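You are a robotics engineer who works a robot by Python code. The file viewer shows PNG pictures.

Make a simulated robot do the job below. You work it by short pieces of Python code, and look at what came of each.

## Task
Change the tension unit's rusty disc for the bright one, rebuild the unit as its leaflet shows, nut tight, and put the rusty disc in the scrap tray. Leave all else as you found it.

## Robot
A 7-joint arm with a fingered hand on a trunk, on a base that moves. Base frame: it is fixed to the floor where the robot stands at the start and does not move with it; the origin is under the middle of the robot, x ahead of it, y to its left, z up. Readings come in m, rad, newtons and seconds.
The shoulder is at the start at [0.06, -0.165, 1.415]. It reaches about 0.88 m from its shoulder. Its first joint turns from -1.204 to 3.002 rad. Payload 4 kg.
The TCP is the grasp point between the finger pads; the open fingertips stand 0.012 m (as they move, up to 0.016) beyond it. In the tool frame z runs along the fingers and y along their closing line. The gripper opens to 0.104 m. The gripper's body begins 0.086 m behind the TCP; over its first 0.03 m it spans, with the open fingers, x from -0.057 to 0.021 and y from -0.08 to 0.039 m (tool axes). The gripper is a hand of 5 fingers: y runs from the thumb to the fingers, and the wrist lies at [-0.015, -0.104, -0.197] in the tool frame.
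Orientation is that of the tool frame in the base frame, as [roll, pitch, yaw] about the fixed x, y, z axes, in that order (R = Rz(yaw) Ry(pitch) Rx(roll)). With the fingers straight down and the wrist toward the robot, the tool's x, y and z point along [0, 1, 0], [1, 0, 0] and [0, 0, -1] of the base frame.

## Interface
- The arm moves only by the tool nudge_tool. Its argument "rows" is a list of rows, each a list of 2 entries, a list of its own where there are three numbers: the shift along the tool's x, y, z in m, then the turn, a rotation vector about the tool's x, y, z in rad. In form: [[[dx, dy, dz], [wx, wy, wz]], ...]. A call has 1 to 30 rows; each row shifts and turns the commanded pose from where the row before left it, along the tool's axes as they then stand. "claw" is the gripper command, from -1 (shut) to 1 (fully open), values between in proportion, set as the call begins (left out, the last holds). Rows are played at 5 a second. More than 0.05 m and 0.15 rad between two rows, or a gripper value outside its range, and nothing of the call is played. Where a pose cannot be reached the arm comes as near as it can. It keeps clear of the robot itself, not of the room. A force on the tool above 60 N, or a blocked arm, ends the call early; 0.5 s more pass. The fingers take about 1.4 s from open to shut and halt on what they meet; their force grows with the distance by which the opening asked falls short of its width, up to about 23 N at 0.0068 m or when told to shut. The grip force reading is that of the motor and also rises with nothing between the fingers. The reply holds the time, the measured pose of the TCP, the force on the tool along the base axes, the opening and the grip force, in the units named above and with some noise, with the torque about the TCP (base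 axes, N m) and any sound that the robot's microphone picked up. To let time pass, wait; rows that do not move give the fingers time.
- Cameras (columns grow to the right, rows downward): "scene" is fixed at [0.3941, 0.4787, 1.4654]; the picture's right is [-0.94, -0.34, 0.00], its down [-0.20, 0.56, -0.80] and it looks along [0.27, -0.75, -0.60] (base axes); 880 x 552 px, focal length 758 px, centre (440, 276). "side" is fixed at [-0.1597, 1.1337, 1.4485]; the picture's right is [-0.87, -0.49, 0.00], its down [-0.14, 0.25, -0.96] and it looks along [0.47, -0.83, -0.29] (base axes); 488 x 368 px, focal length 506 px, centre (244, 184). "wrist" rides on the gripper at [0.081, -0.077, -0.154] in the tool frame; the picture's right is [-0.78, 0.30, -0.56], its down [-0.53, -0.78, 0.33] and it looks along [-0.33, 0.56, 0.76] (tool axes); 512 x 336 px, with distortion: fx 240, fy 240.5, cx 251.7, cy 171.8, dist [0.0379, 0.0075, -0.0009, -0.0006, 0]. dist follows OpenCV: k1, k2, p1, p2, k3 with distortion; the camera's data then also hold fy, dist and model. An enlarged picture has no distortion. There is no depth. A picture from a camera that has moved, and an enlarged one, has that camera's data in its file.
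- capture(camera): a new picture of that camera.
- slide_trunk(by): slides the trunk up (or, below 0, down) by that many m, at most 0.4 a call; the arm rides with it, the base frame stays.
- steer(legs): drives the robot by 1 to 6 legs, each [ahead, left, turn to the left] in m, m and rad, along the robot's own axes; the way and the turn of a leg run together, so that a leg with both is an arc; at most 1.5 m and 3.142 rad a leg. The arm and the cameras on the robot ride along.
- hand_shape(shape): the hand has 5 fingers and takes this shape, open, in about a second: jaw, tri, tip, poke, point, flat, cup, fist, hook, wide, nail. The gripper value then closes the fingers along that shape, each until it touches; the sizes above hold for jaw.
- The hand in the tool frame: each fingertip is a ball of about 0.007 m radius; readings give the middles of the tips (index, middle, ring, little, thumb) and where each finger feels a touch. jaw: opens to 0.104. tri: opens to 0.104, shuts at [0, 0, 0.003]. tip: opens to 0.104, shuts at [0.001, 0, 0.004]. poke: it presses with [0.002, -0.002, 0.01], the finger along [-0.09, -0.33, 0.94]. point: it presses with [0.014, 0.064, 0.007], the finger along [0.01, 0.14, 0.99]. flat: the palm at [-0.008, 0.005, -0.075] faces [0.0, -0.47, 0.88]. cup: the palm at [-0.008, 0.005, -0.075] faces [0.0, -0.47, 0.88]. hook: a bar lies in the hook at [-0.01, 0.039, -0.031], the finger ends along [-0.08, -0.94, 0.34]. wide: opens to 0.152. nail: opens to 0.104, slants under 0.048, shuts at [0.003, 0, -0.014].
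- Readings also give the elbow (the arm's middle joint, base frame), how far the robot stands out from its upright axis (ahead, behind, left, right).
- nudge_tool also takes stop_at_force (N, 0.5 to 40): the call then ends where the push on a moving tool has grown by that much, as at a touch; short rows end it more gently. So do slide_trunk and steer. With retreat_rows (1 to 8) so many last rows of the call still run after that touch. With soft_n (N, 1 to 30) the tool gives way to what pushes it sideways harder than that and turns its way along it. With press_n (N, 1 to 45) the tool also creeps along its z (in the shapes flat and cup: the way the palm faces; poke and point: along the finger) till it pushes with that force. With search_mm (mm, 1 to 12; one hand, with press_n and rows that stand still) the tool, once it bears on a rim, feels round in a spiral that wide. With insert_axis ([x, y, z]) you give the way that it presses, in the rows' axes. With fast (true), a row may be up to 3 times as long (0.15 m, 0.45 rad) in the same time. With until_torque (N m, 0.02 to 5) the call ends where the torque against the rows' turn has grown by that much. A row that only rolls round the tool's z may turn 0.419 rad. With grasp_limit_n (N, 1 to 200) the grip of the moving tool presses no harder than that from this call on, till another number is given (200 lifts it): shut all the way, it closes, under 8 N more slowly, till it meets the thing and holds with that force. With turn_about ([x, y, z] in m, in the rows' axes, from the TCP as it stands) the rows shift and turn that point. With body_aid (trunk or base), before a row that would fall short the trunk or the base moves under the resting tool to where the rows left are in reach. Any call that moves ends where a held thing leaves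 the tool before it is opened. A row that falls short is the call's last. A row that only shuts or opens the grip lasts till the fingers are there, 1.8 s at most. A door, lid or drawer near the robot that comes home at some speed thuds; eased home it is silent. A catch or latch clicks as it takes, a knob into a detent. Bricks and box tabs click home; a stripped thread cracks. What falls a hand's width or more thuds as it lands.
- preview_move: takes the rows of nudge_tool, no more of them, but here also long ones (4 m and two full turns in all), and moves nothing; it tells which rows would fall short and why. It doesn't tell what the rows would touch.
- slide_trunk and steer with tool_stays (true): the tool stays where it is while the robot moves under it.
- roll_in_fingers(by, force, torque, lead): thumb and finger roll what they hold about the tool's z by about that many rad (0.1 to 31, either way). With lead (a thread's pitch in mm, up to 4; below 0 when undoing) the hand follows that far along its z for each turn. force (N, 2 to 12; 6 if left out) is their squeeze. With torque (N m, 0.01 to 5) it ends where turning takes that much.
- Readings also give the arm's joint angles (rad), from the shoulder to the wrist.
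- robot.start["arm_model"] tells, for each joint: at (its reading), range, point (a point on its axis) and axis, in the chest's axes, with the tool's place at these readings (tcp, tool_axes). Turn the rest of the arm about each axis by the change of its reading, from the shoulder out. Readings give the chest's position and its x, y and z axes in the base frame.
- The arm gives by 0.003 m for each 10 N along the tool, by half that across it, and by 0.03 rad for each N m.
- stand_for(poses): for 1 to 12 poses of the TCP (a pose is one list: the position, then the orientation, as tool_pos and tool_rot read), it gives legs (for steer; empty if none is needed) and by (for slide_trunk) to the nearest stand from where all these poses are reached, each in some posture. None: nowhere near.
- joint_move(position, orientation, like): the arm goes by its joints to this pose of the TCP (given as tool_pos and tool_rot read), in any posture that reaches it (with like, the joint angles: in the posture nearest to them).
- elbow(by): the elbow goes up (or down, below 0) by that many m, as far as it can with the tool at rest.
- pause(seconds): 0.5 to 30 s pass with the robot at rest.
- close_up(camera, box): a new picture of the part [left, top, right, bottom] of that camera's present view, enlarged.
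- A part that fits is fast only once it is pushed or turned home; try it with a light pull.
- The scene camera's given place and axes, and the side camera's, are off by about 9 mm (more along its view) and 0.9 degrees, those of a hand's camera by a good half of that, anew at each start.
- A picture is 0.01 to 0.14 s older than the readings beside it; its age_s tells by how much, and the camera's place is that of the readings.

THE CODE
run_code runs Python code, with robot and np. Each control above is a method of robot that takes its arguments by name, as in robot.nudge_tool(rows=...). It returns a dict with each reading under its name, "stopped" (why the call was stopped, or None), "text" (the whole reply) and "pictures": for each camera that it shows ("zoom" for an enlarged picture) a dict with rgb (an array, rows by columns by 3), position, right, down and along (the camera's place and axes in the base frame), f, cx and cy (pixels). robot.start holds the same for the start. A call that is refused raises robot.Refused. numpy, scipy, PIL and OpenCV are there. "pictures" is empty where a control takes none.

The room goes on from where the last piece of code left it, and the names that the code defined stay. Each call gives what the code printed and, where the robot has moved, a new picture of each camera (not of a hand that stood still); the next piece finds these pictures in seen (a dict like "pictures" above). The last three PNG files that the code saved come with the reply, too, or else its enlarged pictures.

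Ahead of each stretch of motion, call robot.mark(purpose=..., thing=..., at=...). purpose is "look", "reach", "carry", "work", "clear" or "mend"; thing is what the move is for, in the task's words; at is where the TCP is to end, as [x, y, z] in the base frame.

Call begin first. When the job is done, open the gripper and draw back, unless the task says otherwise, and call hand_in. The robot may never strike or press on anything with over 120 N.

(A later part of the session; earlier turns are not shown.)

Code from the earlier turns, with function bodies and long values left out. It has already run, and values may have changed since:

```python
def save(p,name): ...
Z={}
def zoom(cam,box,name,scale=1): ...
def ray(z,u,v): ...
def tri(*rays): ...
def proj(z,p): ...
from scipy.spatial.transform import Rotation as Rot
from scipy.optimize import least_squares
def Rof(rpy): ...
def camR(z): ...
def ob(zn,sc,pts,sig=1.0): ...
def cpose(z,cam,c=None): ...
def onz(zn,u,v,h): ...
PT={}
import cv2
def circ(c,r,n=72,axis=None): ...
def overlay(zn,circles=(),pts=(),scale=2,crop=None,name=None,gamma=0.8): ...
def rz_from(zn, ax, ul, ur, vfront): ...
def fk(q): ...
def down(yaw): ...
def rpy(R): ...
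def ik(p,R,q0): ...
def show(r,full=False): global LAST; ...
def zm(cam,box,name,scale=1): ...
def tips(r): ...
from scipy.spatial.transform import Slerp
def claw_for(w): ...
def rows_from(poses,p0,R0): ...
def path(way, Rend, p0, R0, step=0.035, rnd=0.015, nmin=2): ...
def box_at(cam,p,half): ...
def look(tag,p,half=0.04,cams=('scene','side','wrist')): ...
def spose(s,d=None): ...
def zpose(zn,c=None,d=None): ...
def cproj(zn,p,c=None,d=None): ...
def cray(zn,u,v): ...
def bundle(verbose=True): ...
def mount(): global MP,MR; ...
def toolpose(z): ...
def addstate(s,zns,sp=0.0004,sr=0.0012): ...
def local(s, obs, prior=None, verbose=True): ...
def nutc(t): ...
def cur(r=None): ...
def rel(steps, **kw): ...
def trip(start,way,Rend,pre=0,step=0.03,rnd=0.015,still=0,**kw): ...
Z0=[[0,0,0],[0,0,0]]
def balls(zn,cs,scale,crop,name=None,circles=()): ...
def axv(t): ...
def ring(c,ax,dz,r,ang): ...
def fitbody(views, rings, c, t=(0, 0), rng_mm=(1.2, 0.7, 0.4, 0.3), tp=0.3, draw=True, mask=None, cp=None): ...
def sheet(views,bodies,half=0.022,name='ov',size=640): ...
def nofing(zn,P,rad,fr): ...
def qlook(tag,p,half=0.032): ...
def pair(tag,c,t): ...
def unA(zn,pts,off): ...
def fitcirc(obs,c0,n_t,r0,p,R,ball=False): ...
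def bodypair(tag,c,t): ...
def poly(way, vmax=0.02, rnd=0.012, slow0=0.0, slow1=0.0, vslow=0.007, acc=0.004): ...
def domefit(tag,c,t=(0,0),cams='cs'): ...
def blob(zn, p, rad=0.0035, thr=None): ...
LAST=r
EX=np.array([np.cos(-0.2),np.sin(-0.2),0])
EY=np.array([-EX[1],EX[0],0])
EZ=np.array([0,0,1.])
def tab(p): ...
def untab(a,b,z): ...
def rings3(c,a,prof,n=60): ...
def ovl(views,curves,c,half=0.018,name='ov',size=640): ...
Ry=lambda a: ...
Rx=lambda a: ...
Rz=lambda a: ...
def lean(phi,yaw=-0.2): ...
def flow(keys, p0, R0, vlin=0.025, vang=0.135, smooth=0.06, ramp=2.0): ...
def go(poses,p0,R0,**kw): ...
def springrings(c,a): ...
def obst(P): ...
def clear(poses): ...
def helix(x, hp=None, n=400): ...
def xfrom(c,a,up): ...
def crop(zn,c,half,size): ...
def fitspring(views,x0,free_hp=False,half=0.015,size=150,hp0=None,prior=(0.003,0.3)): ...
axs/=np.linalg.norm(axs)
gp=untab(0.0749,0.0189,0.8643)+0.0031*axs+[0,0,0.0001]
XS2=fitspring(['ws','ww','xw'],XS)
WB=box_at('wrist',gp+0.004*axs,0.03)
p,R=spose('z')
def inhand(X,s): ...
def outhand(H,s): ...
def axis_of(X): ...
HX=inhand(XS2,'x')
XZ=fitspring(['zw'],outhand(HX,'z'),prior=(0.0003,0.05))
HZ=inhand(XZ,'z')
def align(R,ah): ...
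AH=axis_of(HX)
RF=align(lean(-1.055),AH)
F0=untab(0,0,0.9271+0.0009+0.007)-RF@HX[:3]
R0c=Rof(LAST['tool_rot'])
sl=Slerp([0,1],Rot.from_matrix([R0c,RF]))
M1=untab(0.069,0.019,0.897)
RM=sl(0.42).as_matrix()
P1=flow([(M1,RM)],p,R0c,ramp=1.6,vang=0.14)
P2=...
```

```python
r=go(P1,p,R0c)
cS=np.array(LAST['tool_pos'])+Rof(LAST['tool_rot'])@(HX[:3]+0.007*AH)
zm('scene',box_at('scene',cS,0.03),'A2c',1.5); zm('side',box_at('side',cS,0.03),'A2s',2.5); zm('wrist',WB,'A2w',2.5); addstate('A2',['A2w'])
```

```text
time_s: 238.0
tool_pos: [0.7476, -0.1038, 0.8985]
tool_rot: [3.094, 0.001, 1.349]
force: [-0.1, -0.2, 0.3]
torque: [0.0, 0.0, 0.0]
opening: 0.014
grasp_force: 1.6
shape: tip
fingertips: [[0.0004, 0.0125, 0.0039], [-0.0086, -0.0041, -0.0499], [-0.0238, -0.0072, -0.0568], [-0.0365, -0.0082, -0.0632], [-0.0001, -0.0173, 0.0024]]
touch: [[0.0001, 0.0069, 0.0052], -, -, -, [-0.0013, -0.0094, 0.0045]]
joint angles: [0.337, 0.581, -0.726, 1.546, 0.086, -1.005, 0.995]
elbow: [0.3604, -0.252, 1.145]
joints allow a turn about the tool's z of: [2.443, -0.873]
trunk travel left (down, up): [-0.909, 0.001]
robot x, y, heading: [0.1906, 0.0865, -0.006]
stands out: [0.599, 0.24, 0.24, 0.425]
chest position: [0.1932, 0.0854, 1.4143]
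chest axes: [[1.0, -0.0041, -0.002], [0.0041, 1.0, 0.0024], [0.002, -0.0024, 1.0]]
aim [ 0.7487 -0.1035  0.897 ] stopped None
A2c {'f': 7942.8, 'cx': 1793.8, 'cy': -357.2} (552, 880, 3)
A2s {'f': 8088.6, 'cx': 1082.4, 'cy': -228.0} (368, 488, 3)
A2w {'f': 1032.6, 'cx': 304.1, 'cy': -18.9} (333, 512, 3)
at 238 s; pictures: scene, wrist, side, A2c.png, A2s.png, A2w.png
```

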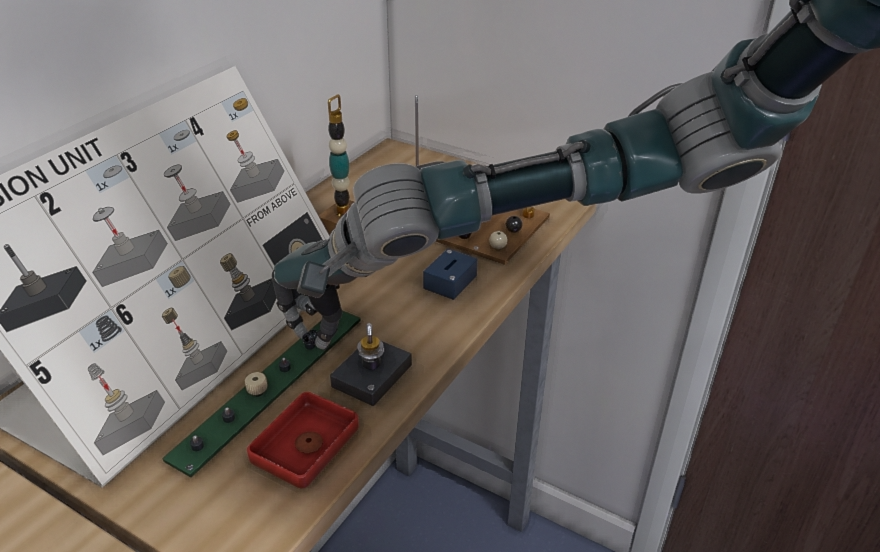

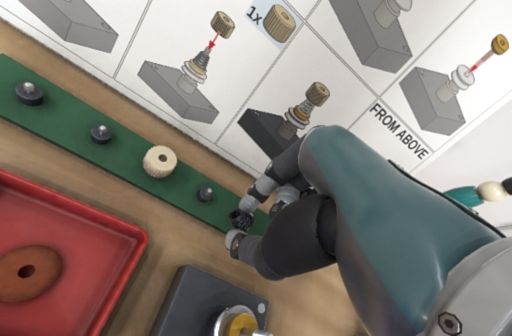

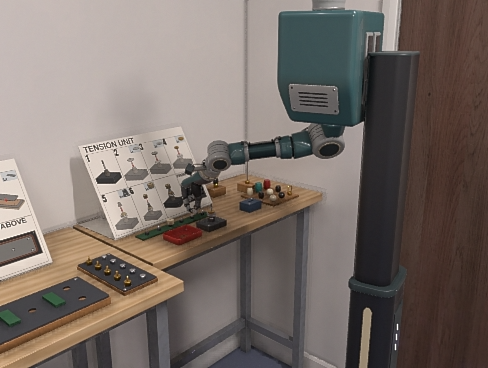

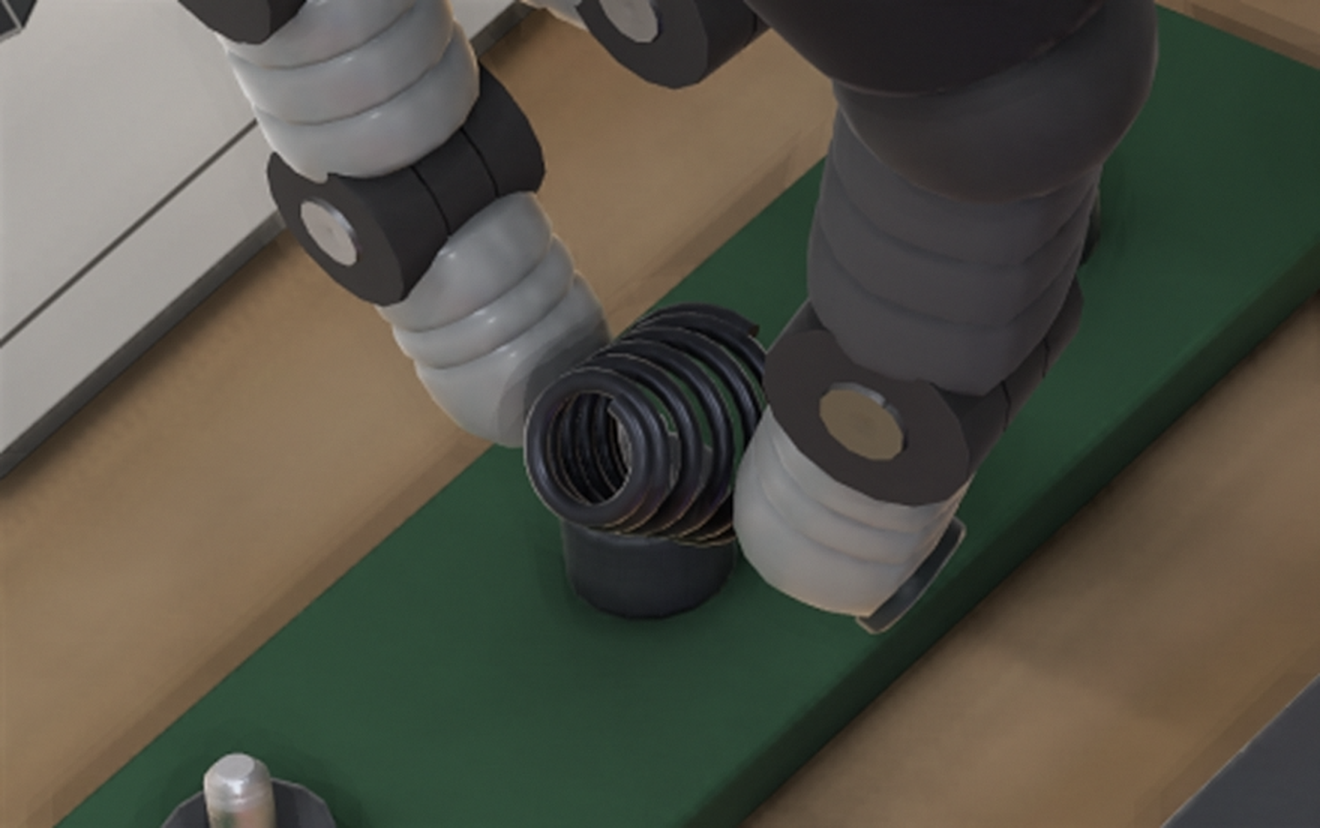

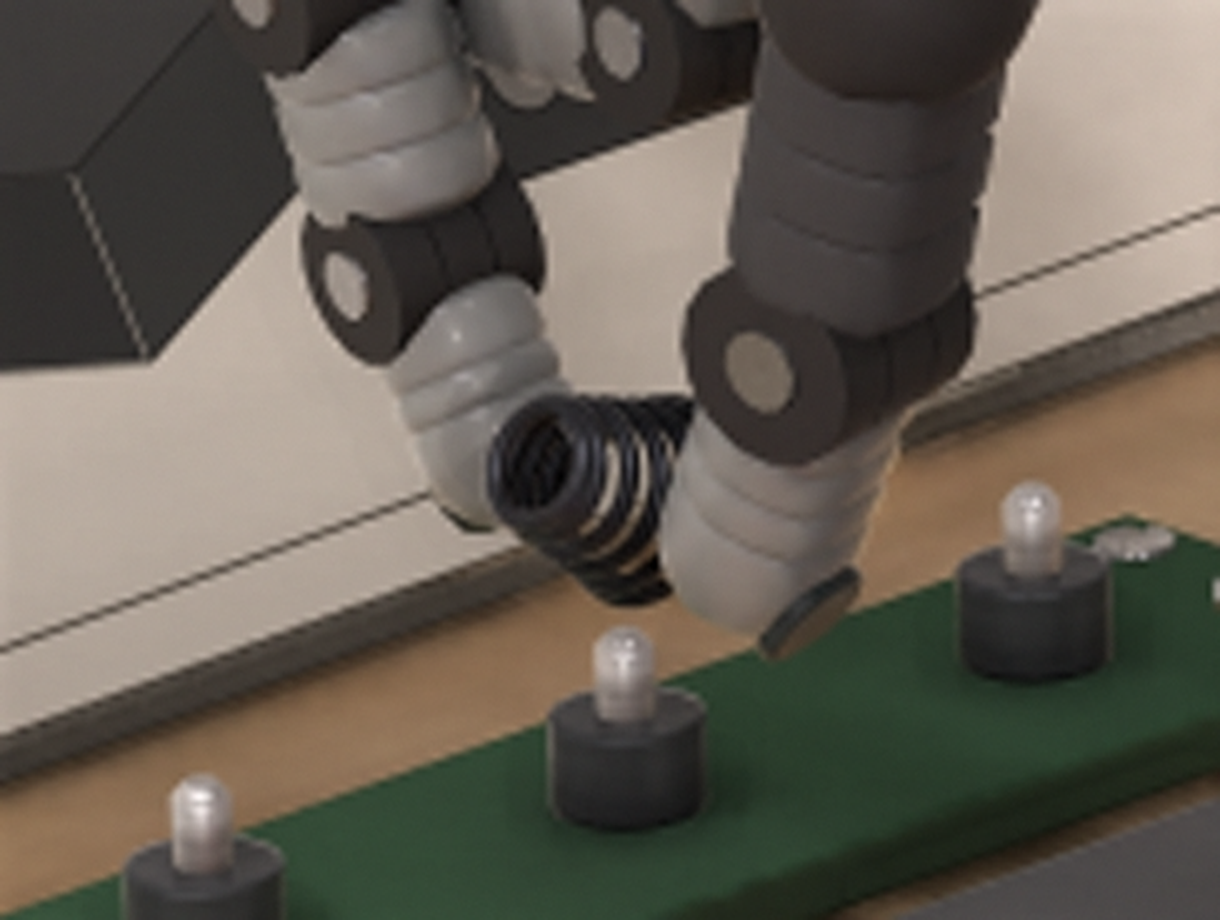

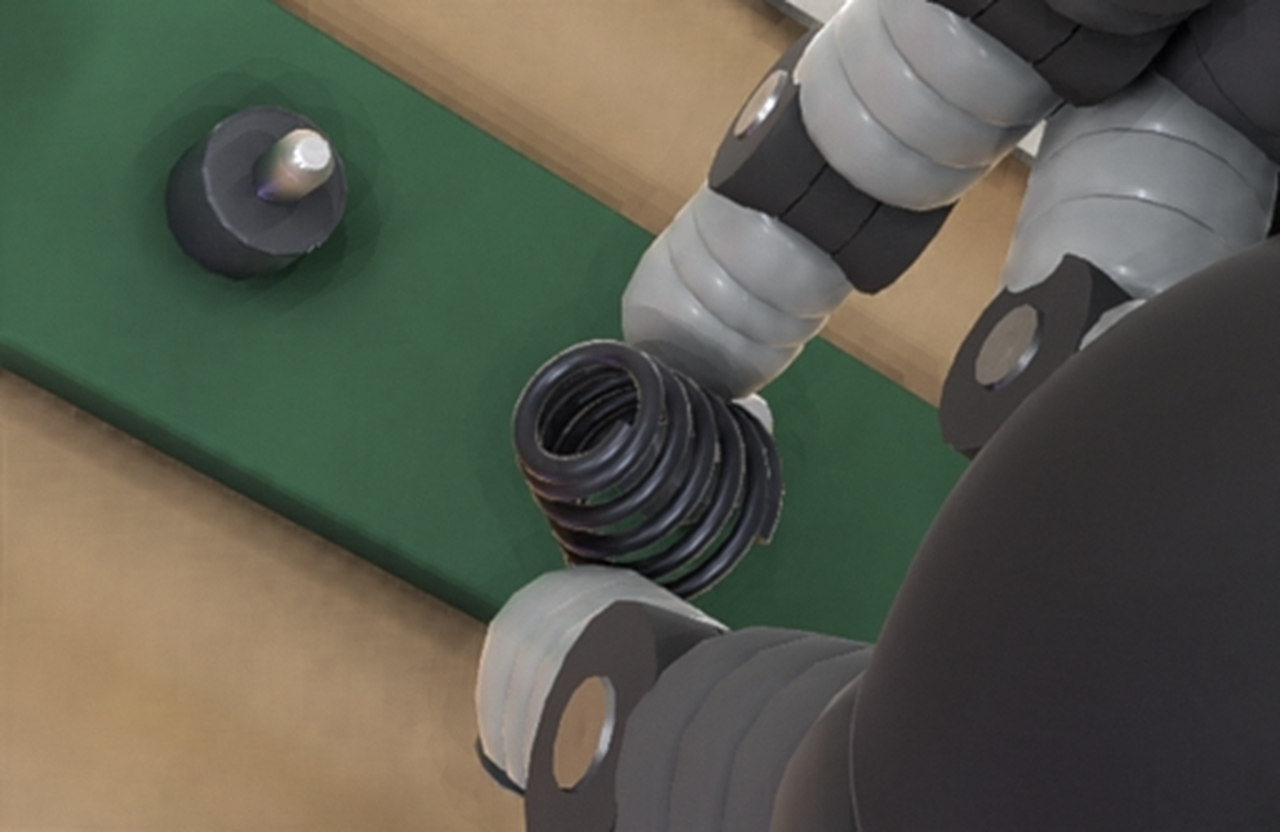

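```python
o=local('A2',{'A2w':(2.5,{'p4':(313,151),'A2ht':(584,732),'A2hi':(760,103)}),'A2c':(1.5,{'A2ht':(862,422),'A2hi':(327,232),'p4':(237,766)}),'A2s':(2.5,{'A2ht':(758,372),'A2hi':(344,287)})})
X2=fitspring(['A2c','A2s','A2w'],outhand(HZ,'A2')); H2_=inhand(X2,'A2'); print(H2_[:3],axis_of(H2_))
ovl(['A2c','A2s','A2w'],[helix(X2,None,300)],helix(X2).mean(0))
```

```text
hand [ 0.7487 -0.1027  0.8981] off [ 0.0001 -0.0001 -0.0003 -0.0004  0.0003 -0.0002] res [ 0.6  0.8 -0.3 -0.3 -0.2 -0.3 -0.1 -0.1  0.3 -0.2 -1.4  0.2  0.6 -0.
 -0.2  0.2]
A2hi [ 0.7729 -0.0995  0.9069] tool [ 0.0085  0.0232 -0.0078]
A2ht [ 0.7241 -0.0884  0.9117] tool [ 0.0086 -0.0265 -0.0149]
cost 125.1 wide centre [0.0685 0.0177 0.8915] axis(a,b,z) [0.0709 0.8117 0.5797]
[-0.002  -0.0006  0.0066] [ 0.813   0.0789 -0.5769]
at 238 s; pictures: ov.png
```

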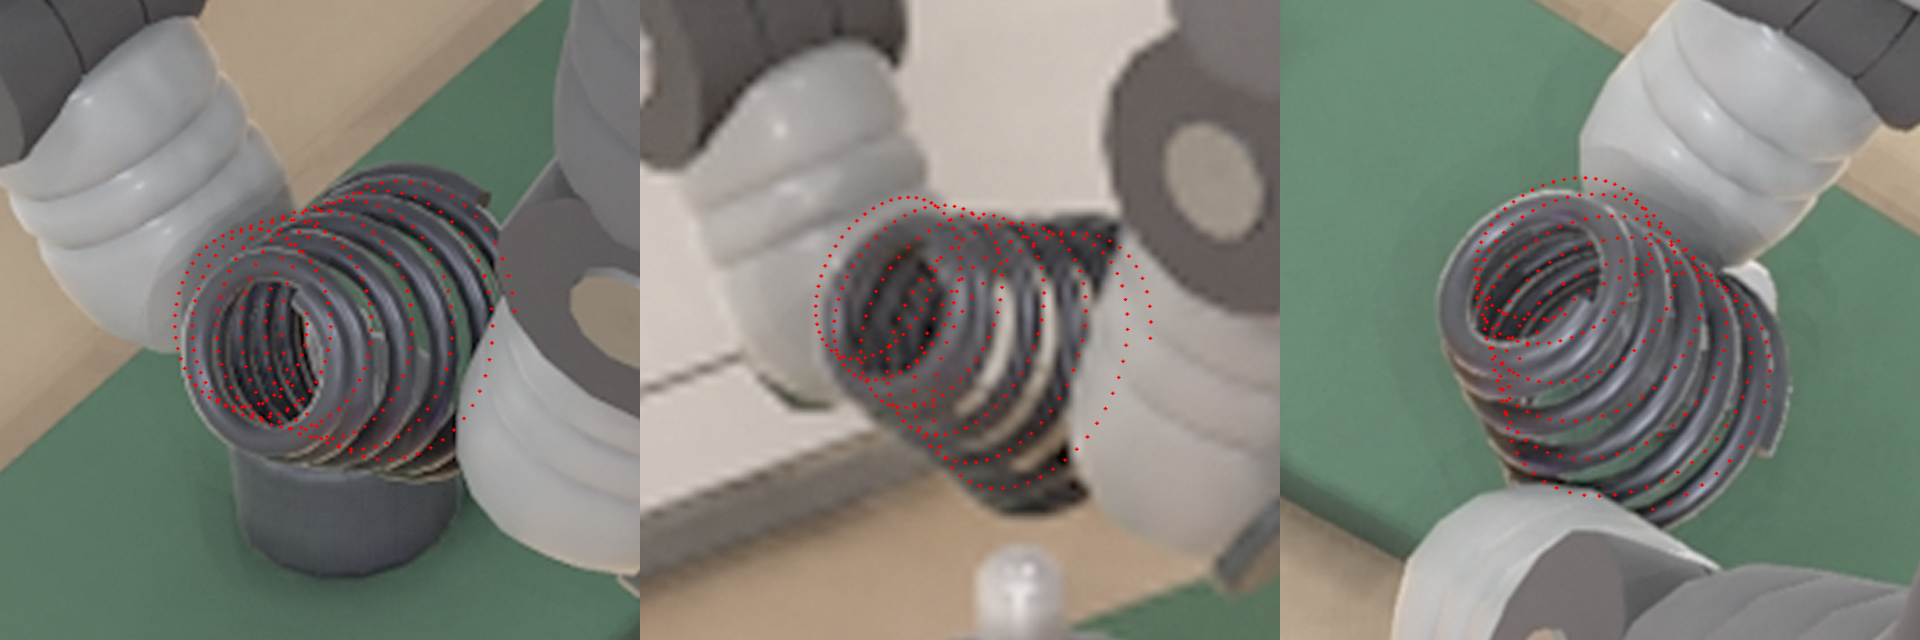

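```python
def fitpts(x0,obs,name='ov'):
    # obs: {zoom:(scale,{'n':narrow ring centre,'e':wire end at the wide end,'s':[outline points]})}
    R0_=Rot.from_rotvec(x0[3:])
    def un(y): return np.r_[x0[:3]+y[:3]*0.001,(Rot.from_rotvec(y[3:]*0.1)*R0_).as_rotvec()]
    def res(y):
        x=un(y); P=helix(x,None,1500); out=[y[:3]/3,y[3:]/2]
        for zn,(sc,d) in obs.items():
            ppm=Z[zn]['f']/np.linalg.norm(x[:3]-zpose(zn)[0]); Q=cproj(zn,P)
            if 'n' in d: out.append((cproj(zn,x[:3]+axis_of(x)*0.0138)-np.array(d['n'])/sc)/ppm/0.0002)
            if 'e' in d: out.append((Q[0]-np.array(d['e'])/sc)/ppm/0.0003)
            hull=Q[cv2.convexHull(Q.astype(np.float32),returnPoints=False).ravel()].astype(np.float32)
            for s in d.get('s',[]): out.append([(-cv2.pointPolygonTest(hull,(s[0]/sc,s[1]/sc),True)/ppm-0.00088)/0.0002])
        return np.concatenate(out)
    so=least_squares(res,np.zeros(6),jac=lambda y:np.stack([(res(y+0.02*e)-res(y-0.02*e))/0.04 for e in np.eye(6)],1)); x=un(so.x)
    print('res',np.round(so.fun[6:],1)); print('wide centre',tab(x[:3]),'axis',np.array([EX,EY,EZ])@axis_of(x))
    ovl(list(obs),[helix(x,None,300)],helix(x).mean(0),name=name); return x
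X2=fitpts(outhand(HZ,'A2'),{'A2c':(1.5,{'n':(590,448),'e':(754,328),'s':[(700,304),(715,546),(524,450)]}),'A2s':(2.5,{'n':(540,463),'s':[(632,606),(680,395),(487,470)]}),'A2w':(2.5,{'n':(588,409),'e':(764,541),'s':[(783,490),(513,425),(700,592)]})})
H2_=inhand(X2,'A2'); print(H2_[:3],axis_of(H2_))
```

```text
res [-0.4 -0.4 -0.7  0.9  0.3  1.4  1.3 -0.5  0.2  0.3  0.1  0.2 -0.2  0.1
 -1.6 -0.8  0.8  1.  -0.4]
wide centre [0.0671 0.0168 0.8914] axis [0.0627 0.8811 0.4688]
[-0.003  -0.0019  0.0066] [ 0.8822  0.0642 -0.4665]
at 238 s; pictures: ov.png
```

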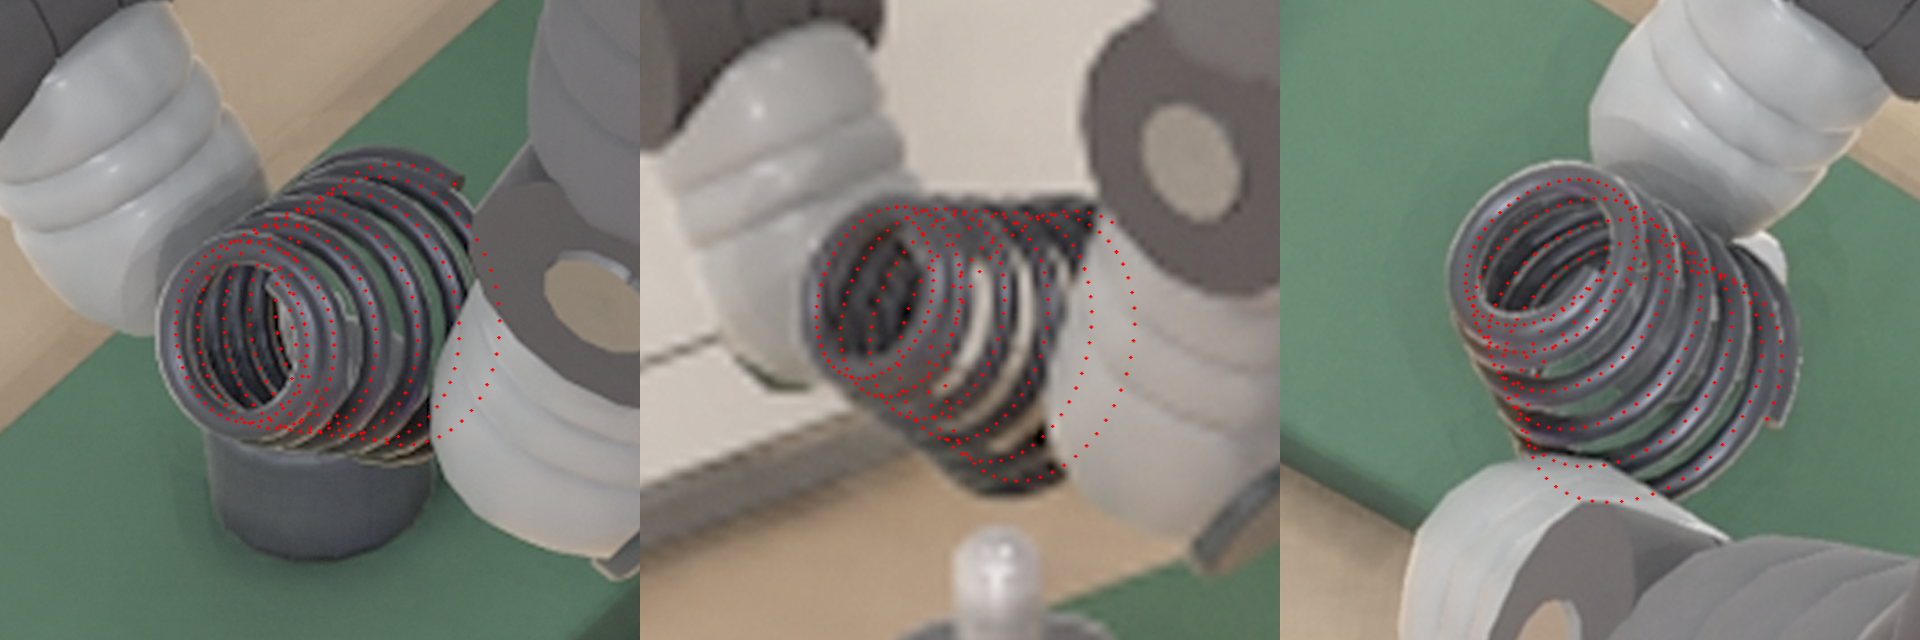

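```python
AH=np.array([0.88,0.045,-0.472]); AH/=np.linalg.norm(AH); RF=align(lean(-1.075),AH)
F0=untab(0,0,0.9271+0.0009+0.006)-RF@H2_[:3]; print(tab(F0))
p,R=spose('A2'); sl=Slerp([0,1],Rot.from_matrix([R,RF]))
P2=flow([(untab(0.052,0.012,0.942),sl(0.42).as_matrix()),(F0+[0,0,0.008]+0.007*EX,sl(0.88).as_matrix()),(F0,RF,0.7)],p,R,ramp=1.6,vang=0.14)
clear(P2); pv=robot.preview_move(rows=rows_from(P2+[(F0-[0,0,0.03],RF)],p,R))['text']; print(pv,len(P2))
assert pv.startswith('every row')
robot.mark(purpose="carry",thing="spring",at=[float(x) for x in F0])
r=go(P2,p,R)
cS=untab(0,0,0.936)
zm('scene',box_at('scene',cS,0.03),'B2c',1.5); zm('side',box_at('side',cS,0.03),'B2s',2.5); zm('wrist',WB,'B2w',2.5); addstate('B2',['B2w'])
```

```text
[ 0.0017 -0.0044  0.9398]
{'base': (0.0258, 0, 0), 'stud': (0.0076, 6, 0), 'discs': (0.0213, 0, 1), 'washer': (0.022, 0, 1), 'tray': (0.0432, 0, 0), 'nut': (0.0574, 0, 3), 'p4': (0.0272, 0, 3), 'p5': (0.0226, 0, 3), 'bluebox': (0.064, 9, 11), 'beads': (0.1458, 5, 9), 'leaflet': (0.0566, 0, 4)}
every row is in reach
fingertips at the last pose, as now bent (base frame): [[0.692, -0.112, 0.909], [0.664, -0.16, 0.925], [0.659, -0.172, 0.915], [0.656, -0.184, 0.907], [0.662, -0.108, 0.907]] 10
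time_s: 240.8
tool_pos: [0.6766, -0.1126, 0.9402]
tool_rot: [3.041, -1.072, 1.462]
force: [-0.9, 0.5, 0.3]
torque: [0.02, 0.0, 0.01]
opening: 0.014
grasp_force: 1.5
shape: tip
fingertips: [[0.0004, 0.0125, 0.0039], [-0.0086, -0.0041, -0.0499], [-0.0238, -0.0072, -0.0568], [-0.0365, -0.0082, -0.0632], [-0.0001, -0.0173, 0.0024]]
touch: [[0.0, 0.0078, 0.0061], -, -, -, [-0.0006, -0.0098, 0.0049]]
joint angles: [0.606, 1.059, -1.548, 1.433, 0.962, 0.496, 1.309]
elbow: [0.3534, -0.3601, 1.2616]
joints allow a turn about the tool's z of: [0.349, -1.396]
trunk travel left (down, up): [-0.909, 0.001]
robot x, y, heading: [0.1906, 0.0865, -0.006]
stands out: [0.522, 0.24, 0.24, 0.519]
chest position: [0.1929, 0.0852, 1.4151]
chest axes: [[1.0, -0.0042, -0.0017], [0.0042, 1.0, 0.0035], [0.0017, -0.0035, 1.0]]
aim [ 0.6781 -0.113   0.9398] stopped None
B2c {'f': 7624.5, 'cx': 1157.4, 'cy': -146.8} (552, 880, 3)
B2s {'f': 8088.6, 'cx': 770.4, 'cy': -84.8} (368, 488, 3)
B2w {'f': 1032.6, 'cx': 304.1, 'cy': -18.9} (333, 512, 3)
at 241 s; pictures: scene, wrist, side, B2c.png, B2s.png, B2w.png
```

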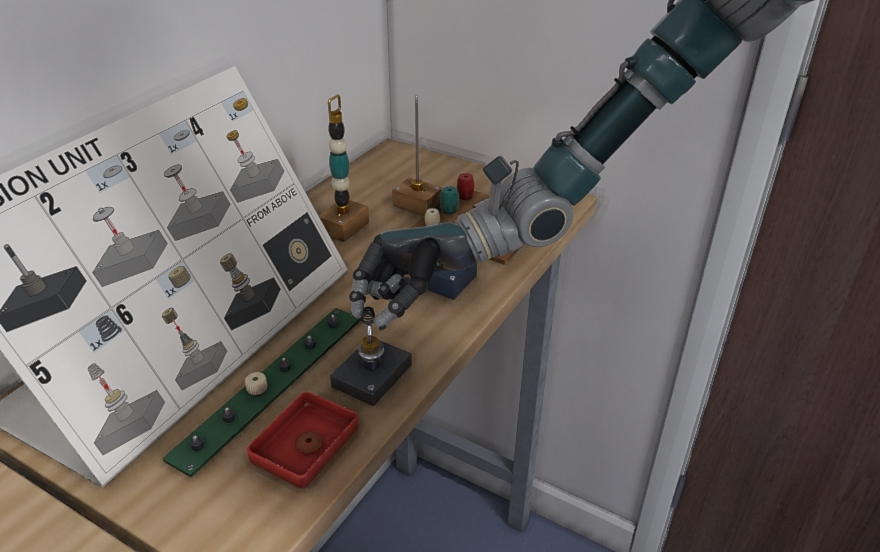

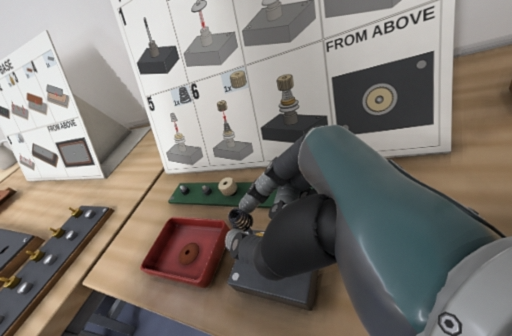

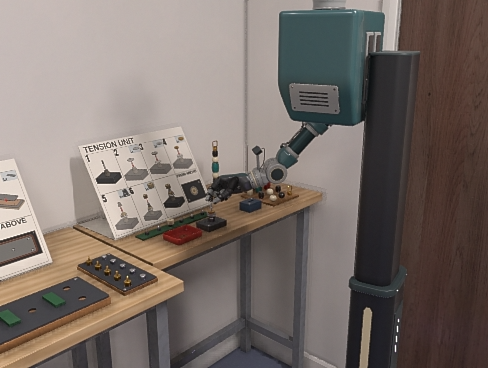

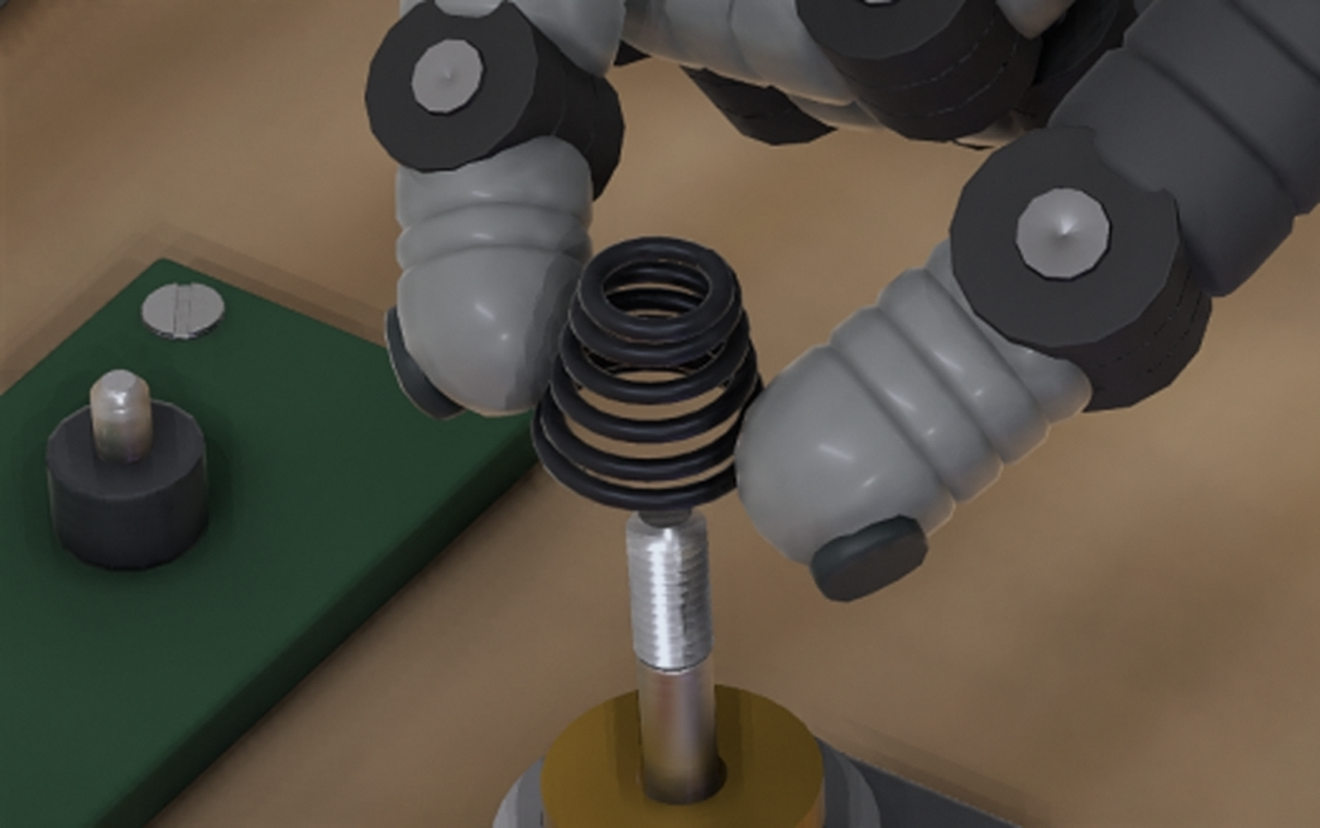

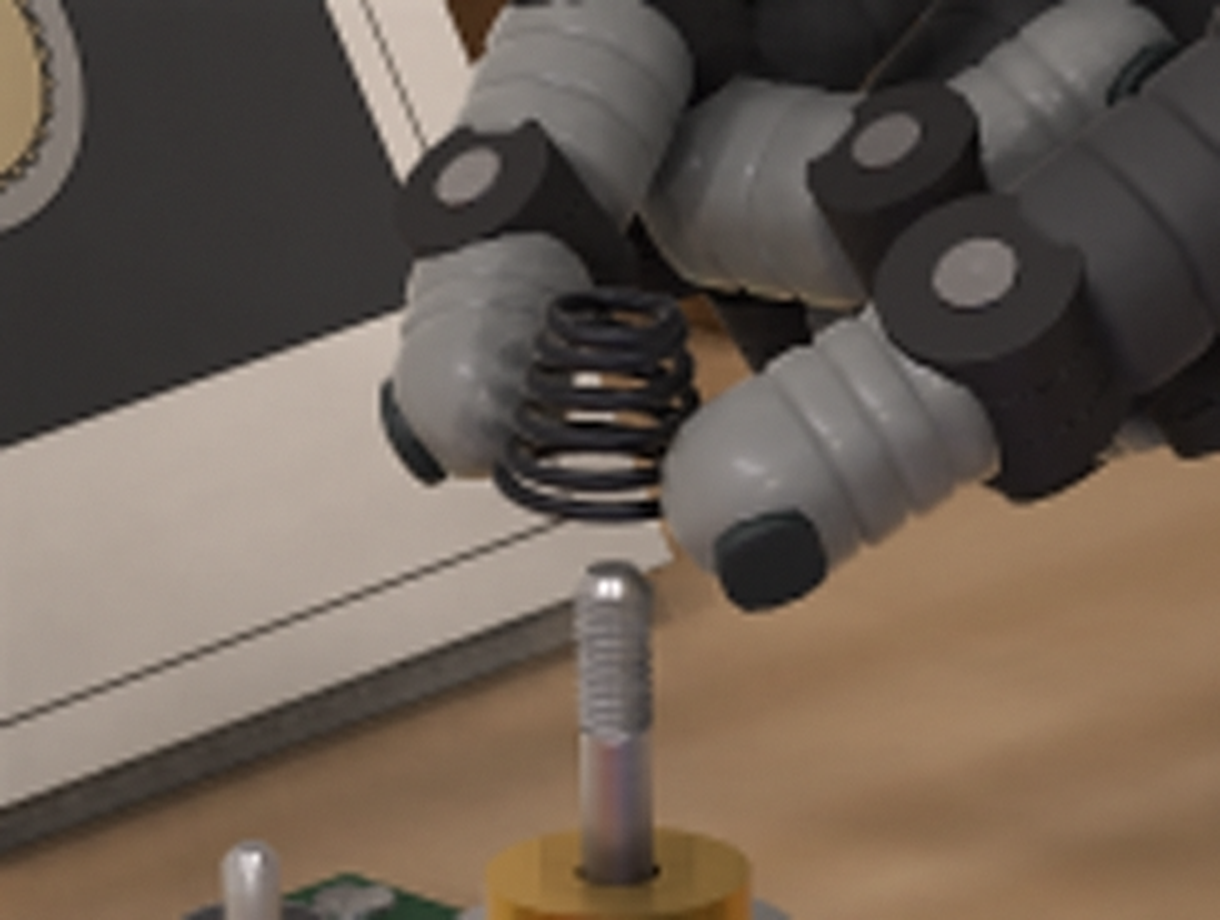

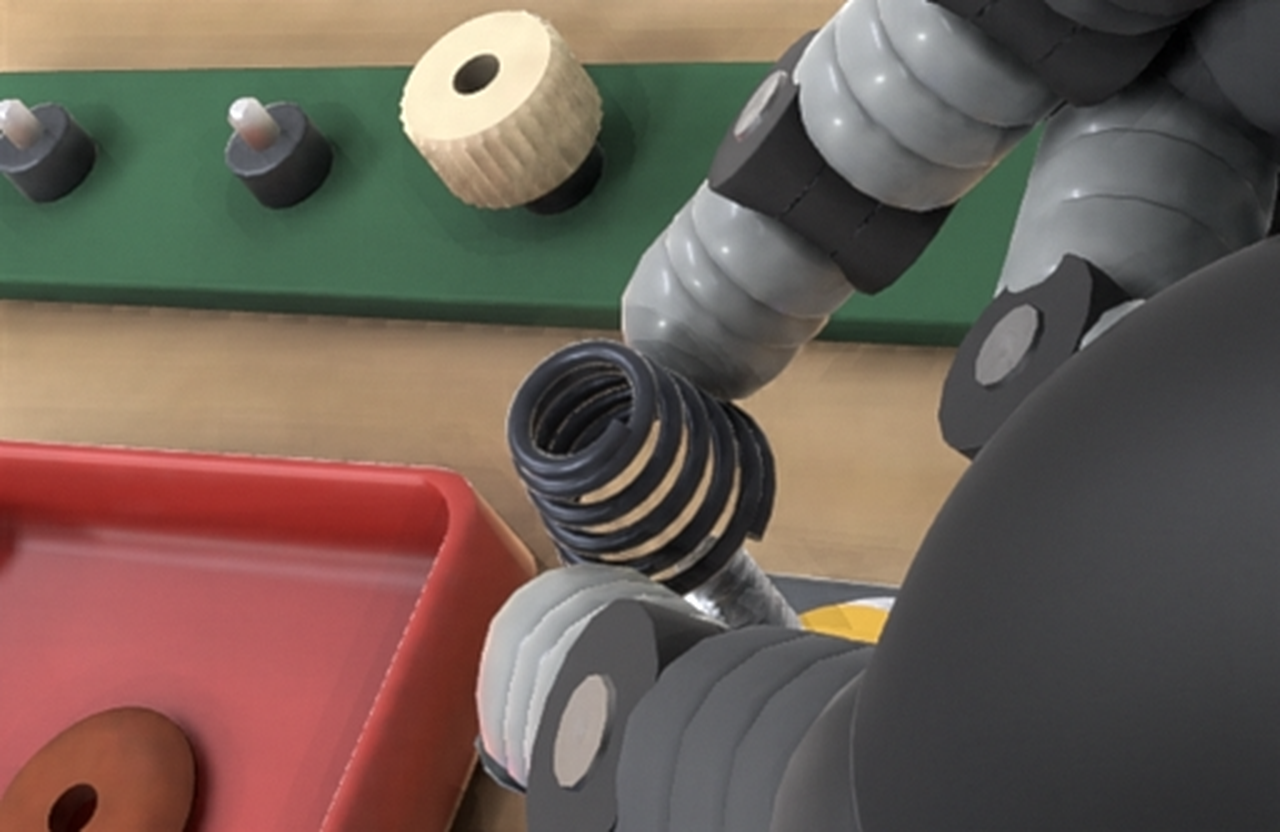

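```python
o=local('B2',{'B2w':(2.5,{'p2':(243,106),'B2ht':(581,730),'B2hi':(759,104)}),'B2c':(1.5,{'B2ht':(1063,232),'B2hi':(447,76),'p6':(119,380)}),'B2s':(2.5,{'B2ht':(974,272),'B2hi':(468,176)})})
print(tab(spose('B2')[0]))
X3=fitpts(outhand(H2_,'B2'),{'B2c':(1.5,{'n':(657,288),'s':[(531,430),(650,511),(655,236)]}),'B2s':(2.5,{'n':(615,312),'s':[(495,470),(610,521),(612,286)]}),'B2w':(2.5,{'n':(582,411),'e':(755,539),'s':[(775,480),(507,430),(690,588)]})})
H3=inhand(X3,'B2'); print(H3[:3],axis_of(H3))
print('stud px',cproj('B2c',PT['stud'])*1.5,cproj('B2s',PT['stud'])*2.5,cproj('B2w',PT['stud'])*2.5,tab(PT['stud']))
```

```text
hand [ 0.6773 -0.1132  0.9401] off [-0.     -0.0002 -0.0001  0.0005  0.0004  0.0012] res [-0.7  0.5  0.2 -0.2  0.2 -0.   0.1  0.6  0.4  0.1 -0.4 -0.1 -0.  -0.9
 -0.8 -0.2]
B2hi [ 0.6985 -0.1206  0.9527] tool [ 0.0087  0.0228 -0.0083]
B2ht [ 0.6487 -0.1169  0.954 ] tool [ 0.009  -0.0266 -0.0153]
[ 0.0009 -0.0047  0.9401]
res [ 0.9 -0.2  1.1  1.4 -0.1 -0.9  1.6 -0.6  0.4  0.8 -0.6  0.  -1.5 -1.
 -0.3  0.7 -0. ]
wide centre [0.0004 0.0004 0.9345] axis [-0.088  -0.0135  0.996 ]
[-0.0025 -0.0008  0.0071] [ 0.8732 -0.0422 -0.4856]
stud px [666.0096 509.7694] [612.5272 570.0088] [710.8923 557.2199] [0.     0.     0.9271]
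at 241 s; pictures: ov.png
```

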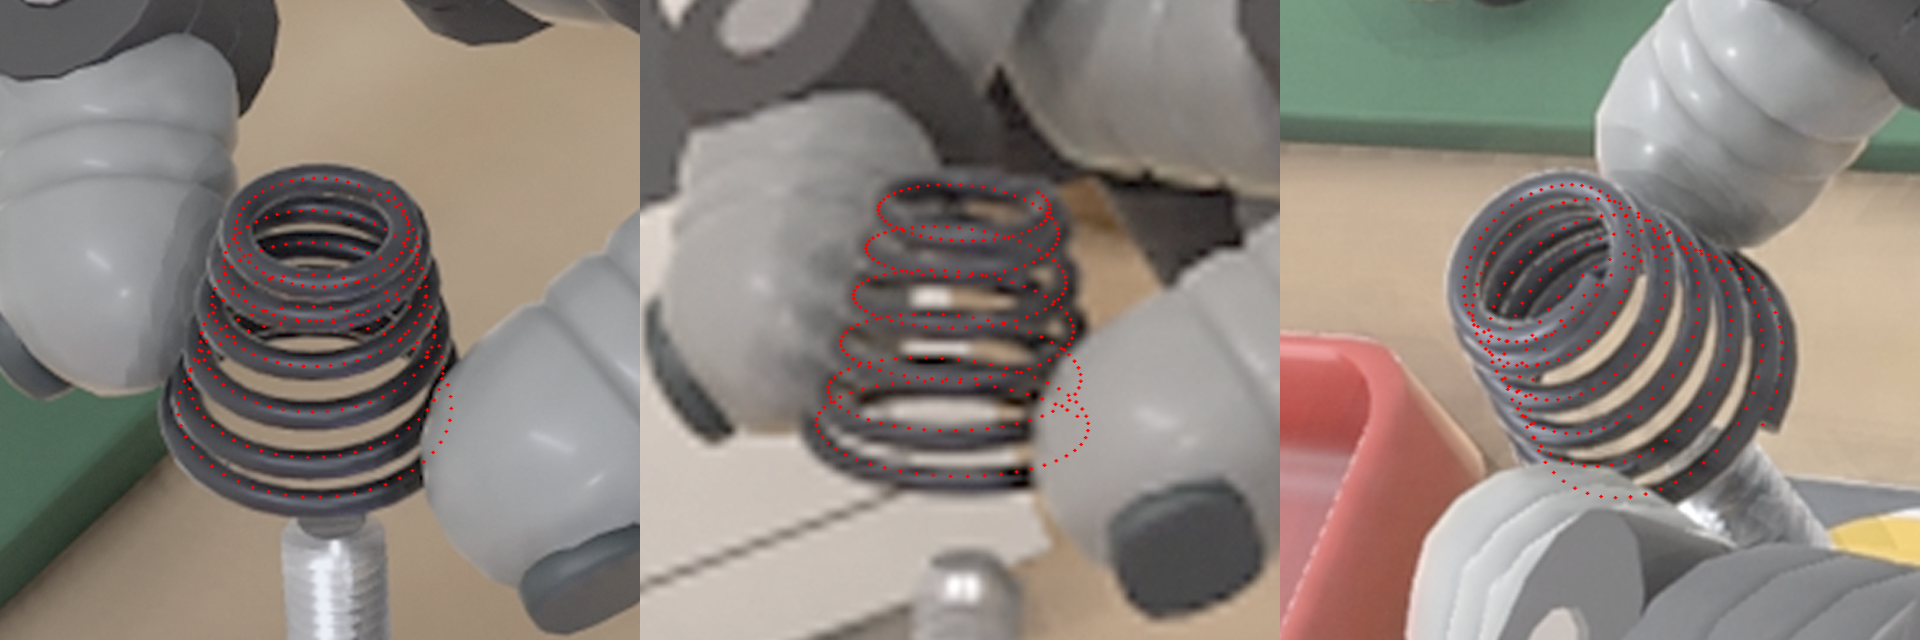

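```python
p,R=spose('B2')
Rn=Rot.from_rotvec(0.062*EY-0.01*EX).as_matrix()@R
pn=untab(0.0001,0.0001,0.9302)-Rn@H3[:3]
poses=flow([(pn,Rn)],p,R,vlin=0.003,vang=0.04,ramp=1.0)
r=go(poses,p,R)
cS=untab(0,0,0.933)
zm('scene',box_at('scene',cS,0.025),'C2c',1.5); zm('side',box_at('side',cS,0.03),'C2s',2.5); zm('wrist',WB,'C2w',2.5); addstate('C2',['C2w'])
```

```text
time_s: 241.7
tool_pos: [0.6776, -0.1136, 0.9352]
tool_rot: [-3.117, -1.063, 1.352]
force: [0.0, 0.0, -0.4]
torque: [0.01, -0.01, -0.02]
opening: 0.014
grasp_force: 1.7
shape: tip
fingertips: [[0.0004, 0.0125, 0.0039], [-0.0086, -0.0041, -0.0499], [-0.0238, -0.0072, -0.0568], [-0.0365, -0.0082, -0.0632], [-0.0001, -0.0173, 0.0024]]
touch: [[0.0002, 0.0081, 0.0063], -, -, -, [-0.0012, -0.0105, 0.0057]]
joint angles: [0.642, 1.056, -1.585, 1.422, 0.932, 0.456, 1.389]
elbow: [0.3604, -0.3655, 1.2655]
joints allow a turn about the tool's z of: [3.142, -1.396]
trunk travel left (down, up): [-0.909, 0.001]
robot x, y, heading: [0.1906, 0.0865, -0.006]
stands out: [0.524, 0.24, 0.24, 0.518]
chest position: [0.1929, 0.0852, 1.4151]
chest axes: [[1.0, -0.0041, -0.0017], [0.0041, 1.0, 0.0035], [0.0017, -0.0035, 1.0]]
aim [ 0.6773 -0.1134  0.9358] stopped None
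C2c {'f': 9179.5, 'cx': 1301.9, 'cy': -259.1} (552, 880, 3)
C2s {'f': 8088.6, 'cx': 770.4, 'cy': -100.0} (368, 488, 3)
C2w {'f': 1032.6, 'cx': 304.1, 'cy': -18.9} (333, 512, 3)
at 242 s; pictures: scene, wrist, side, C2c.png, C2s.png, C2w.png
```

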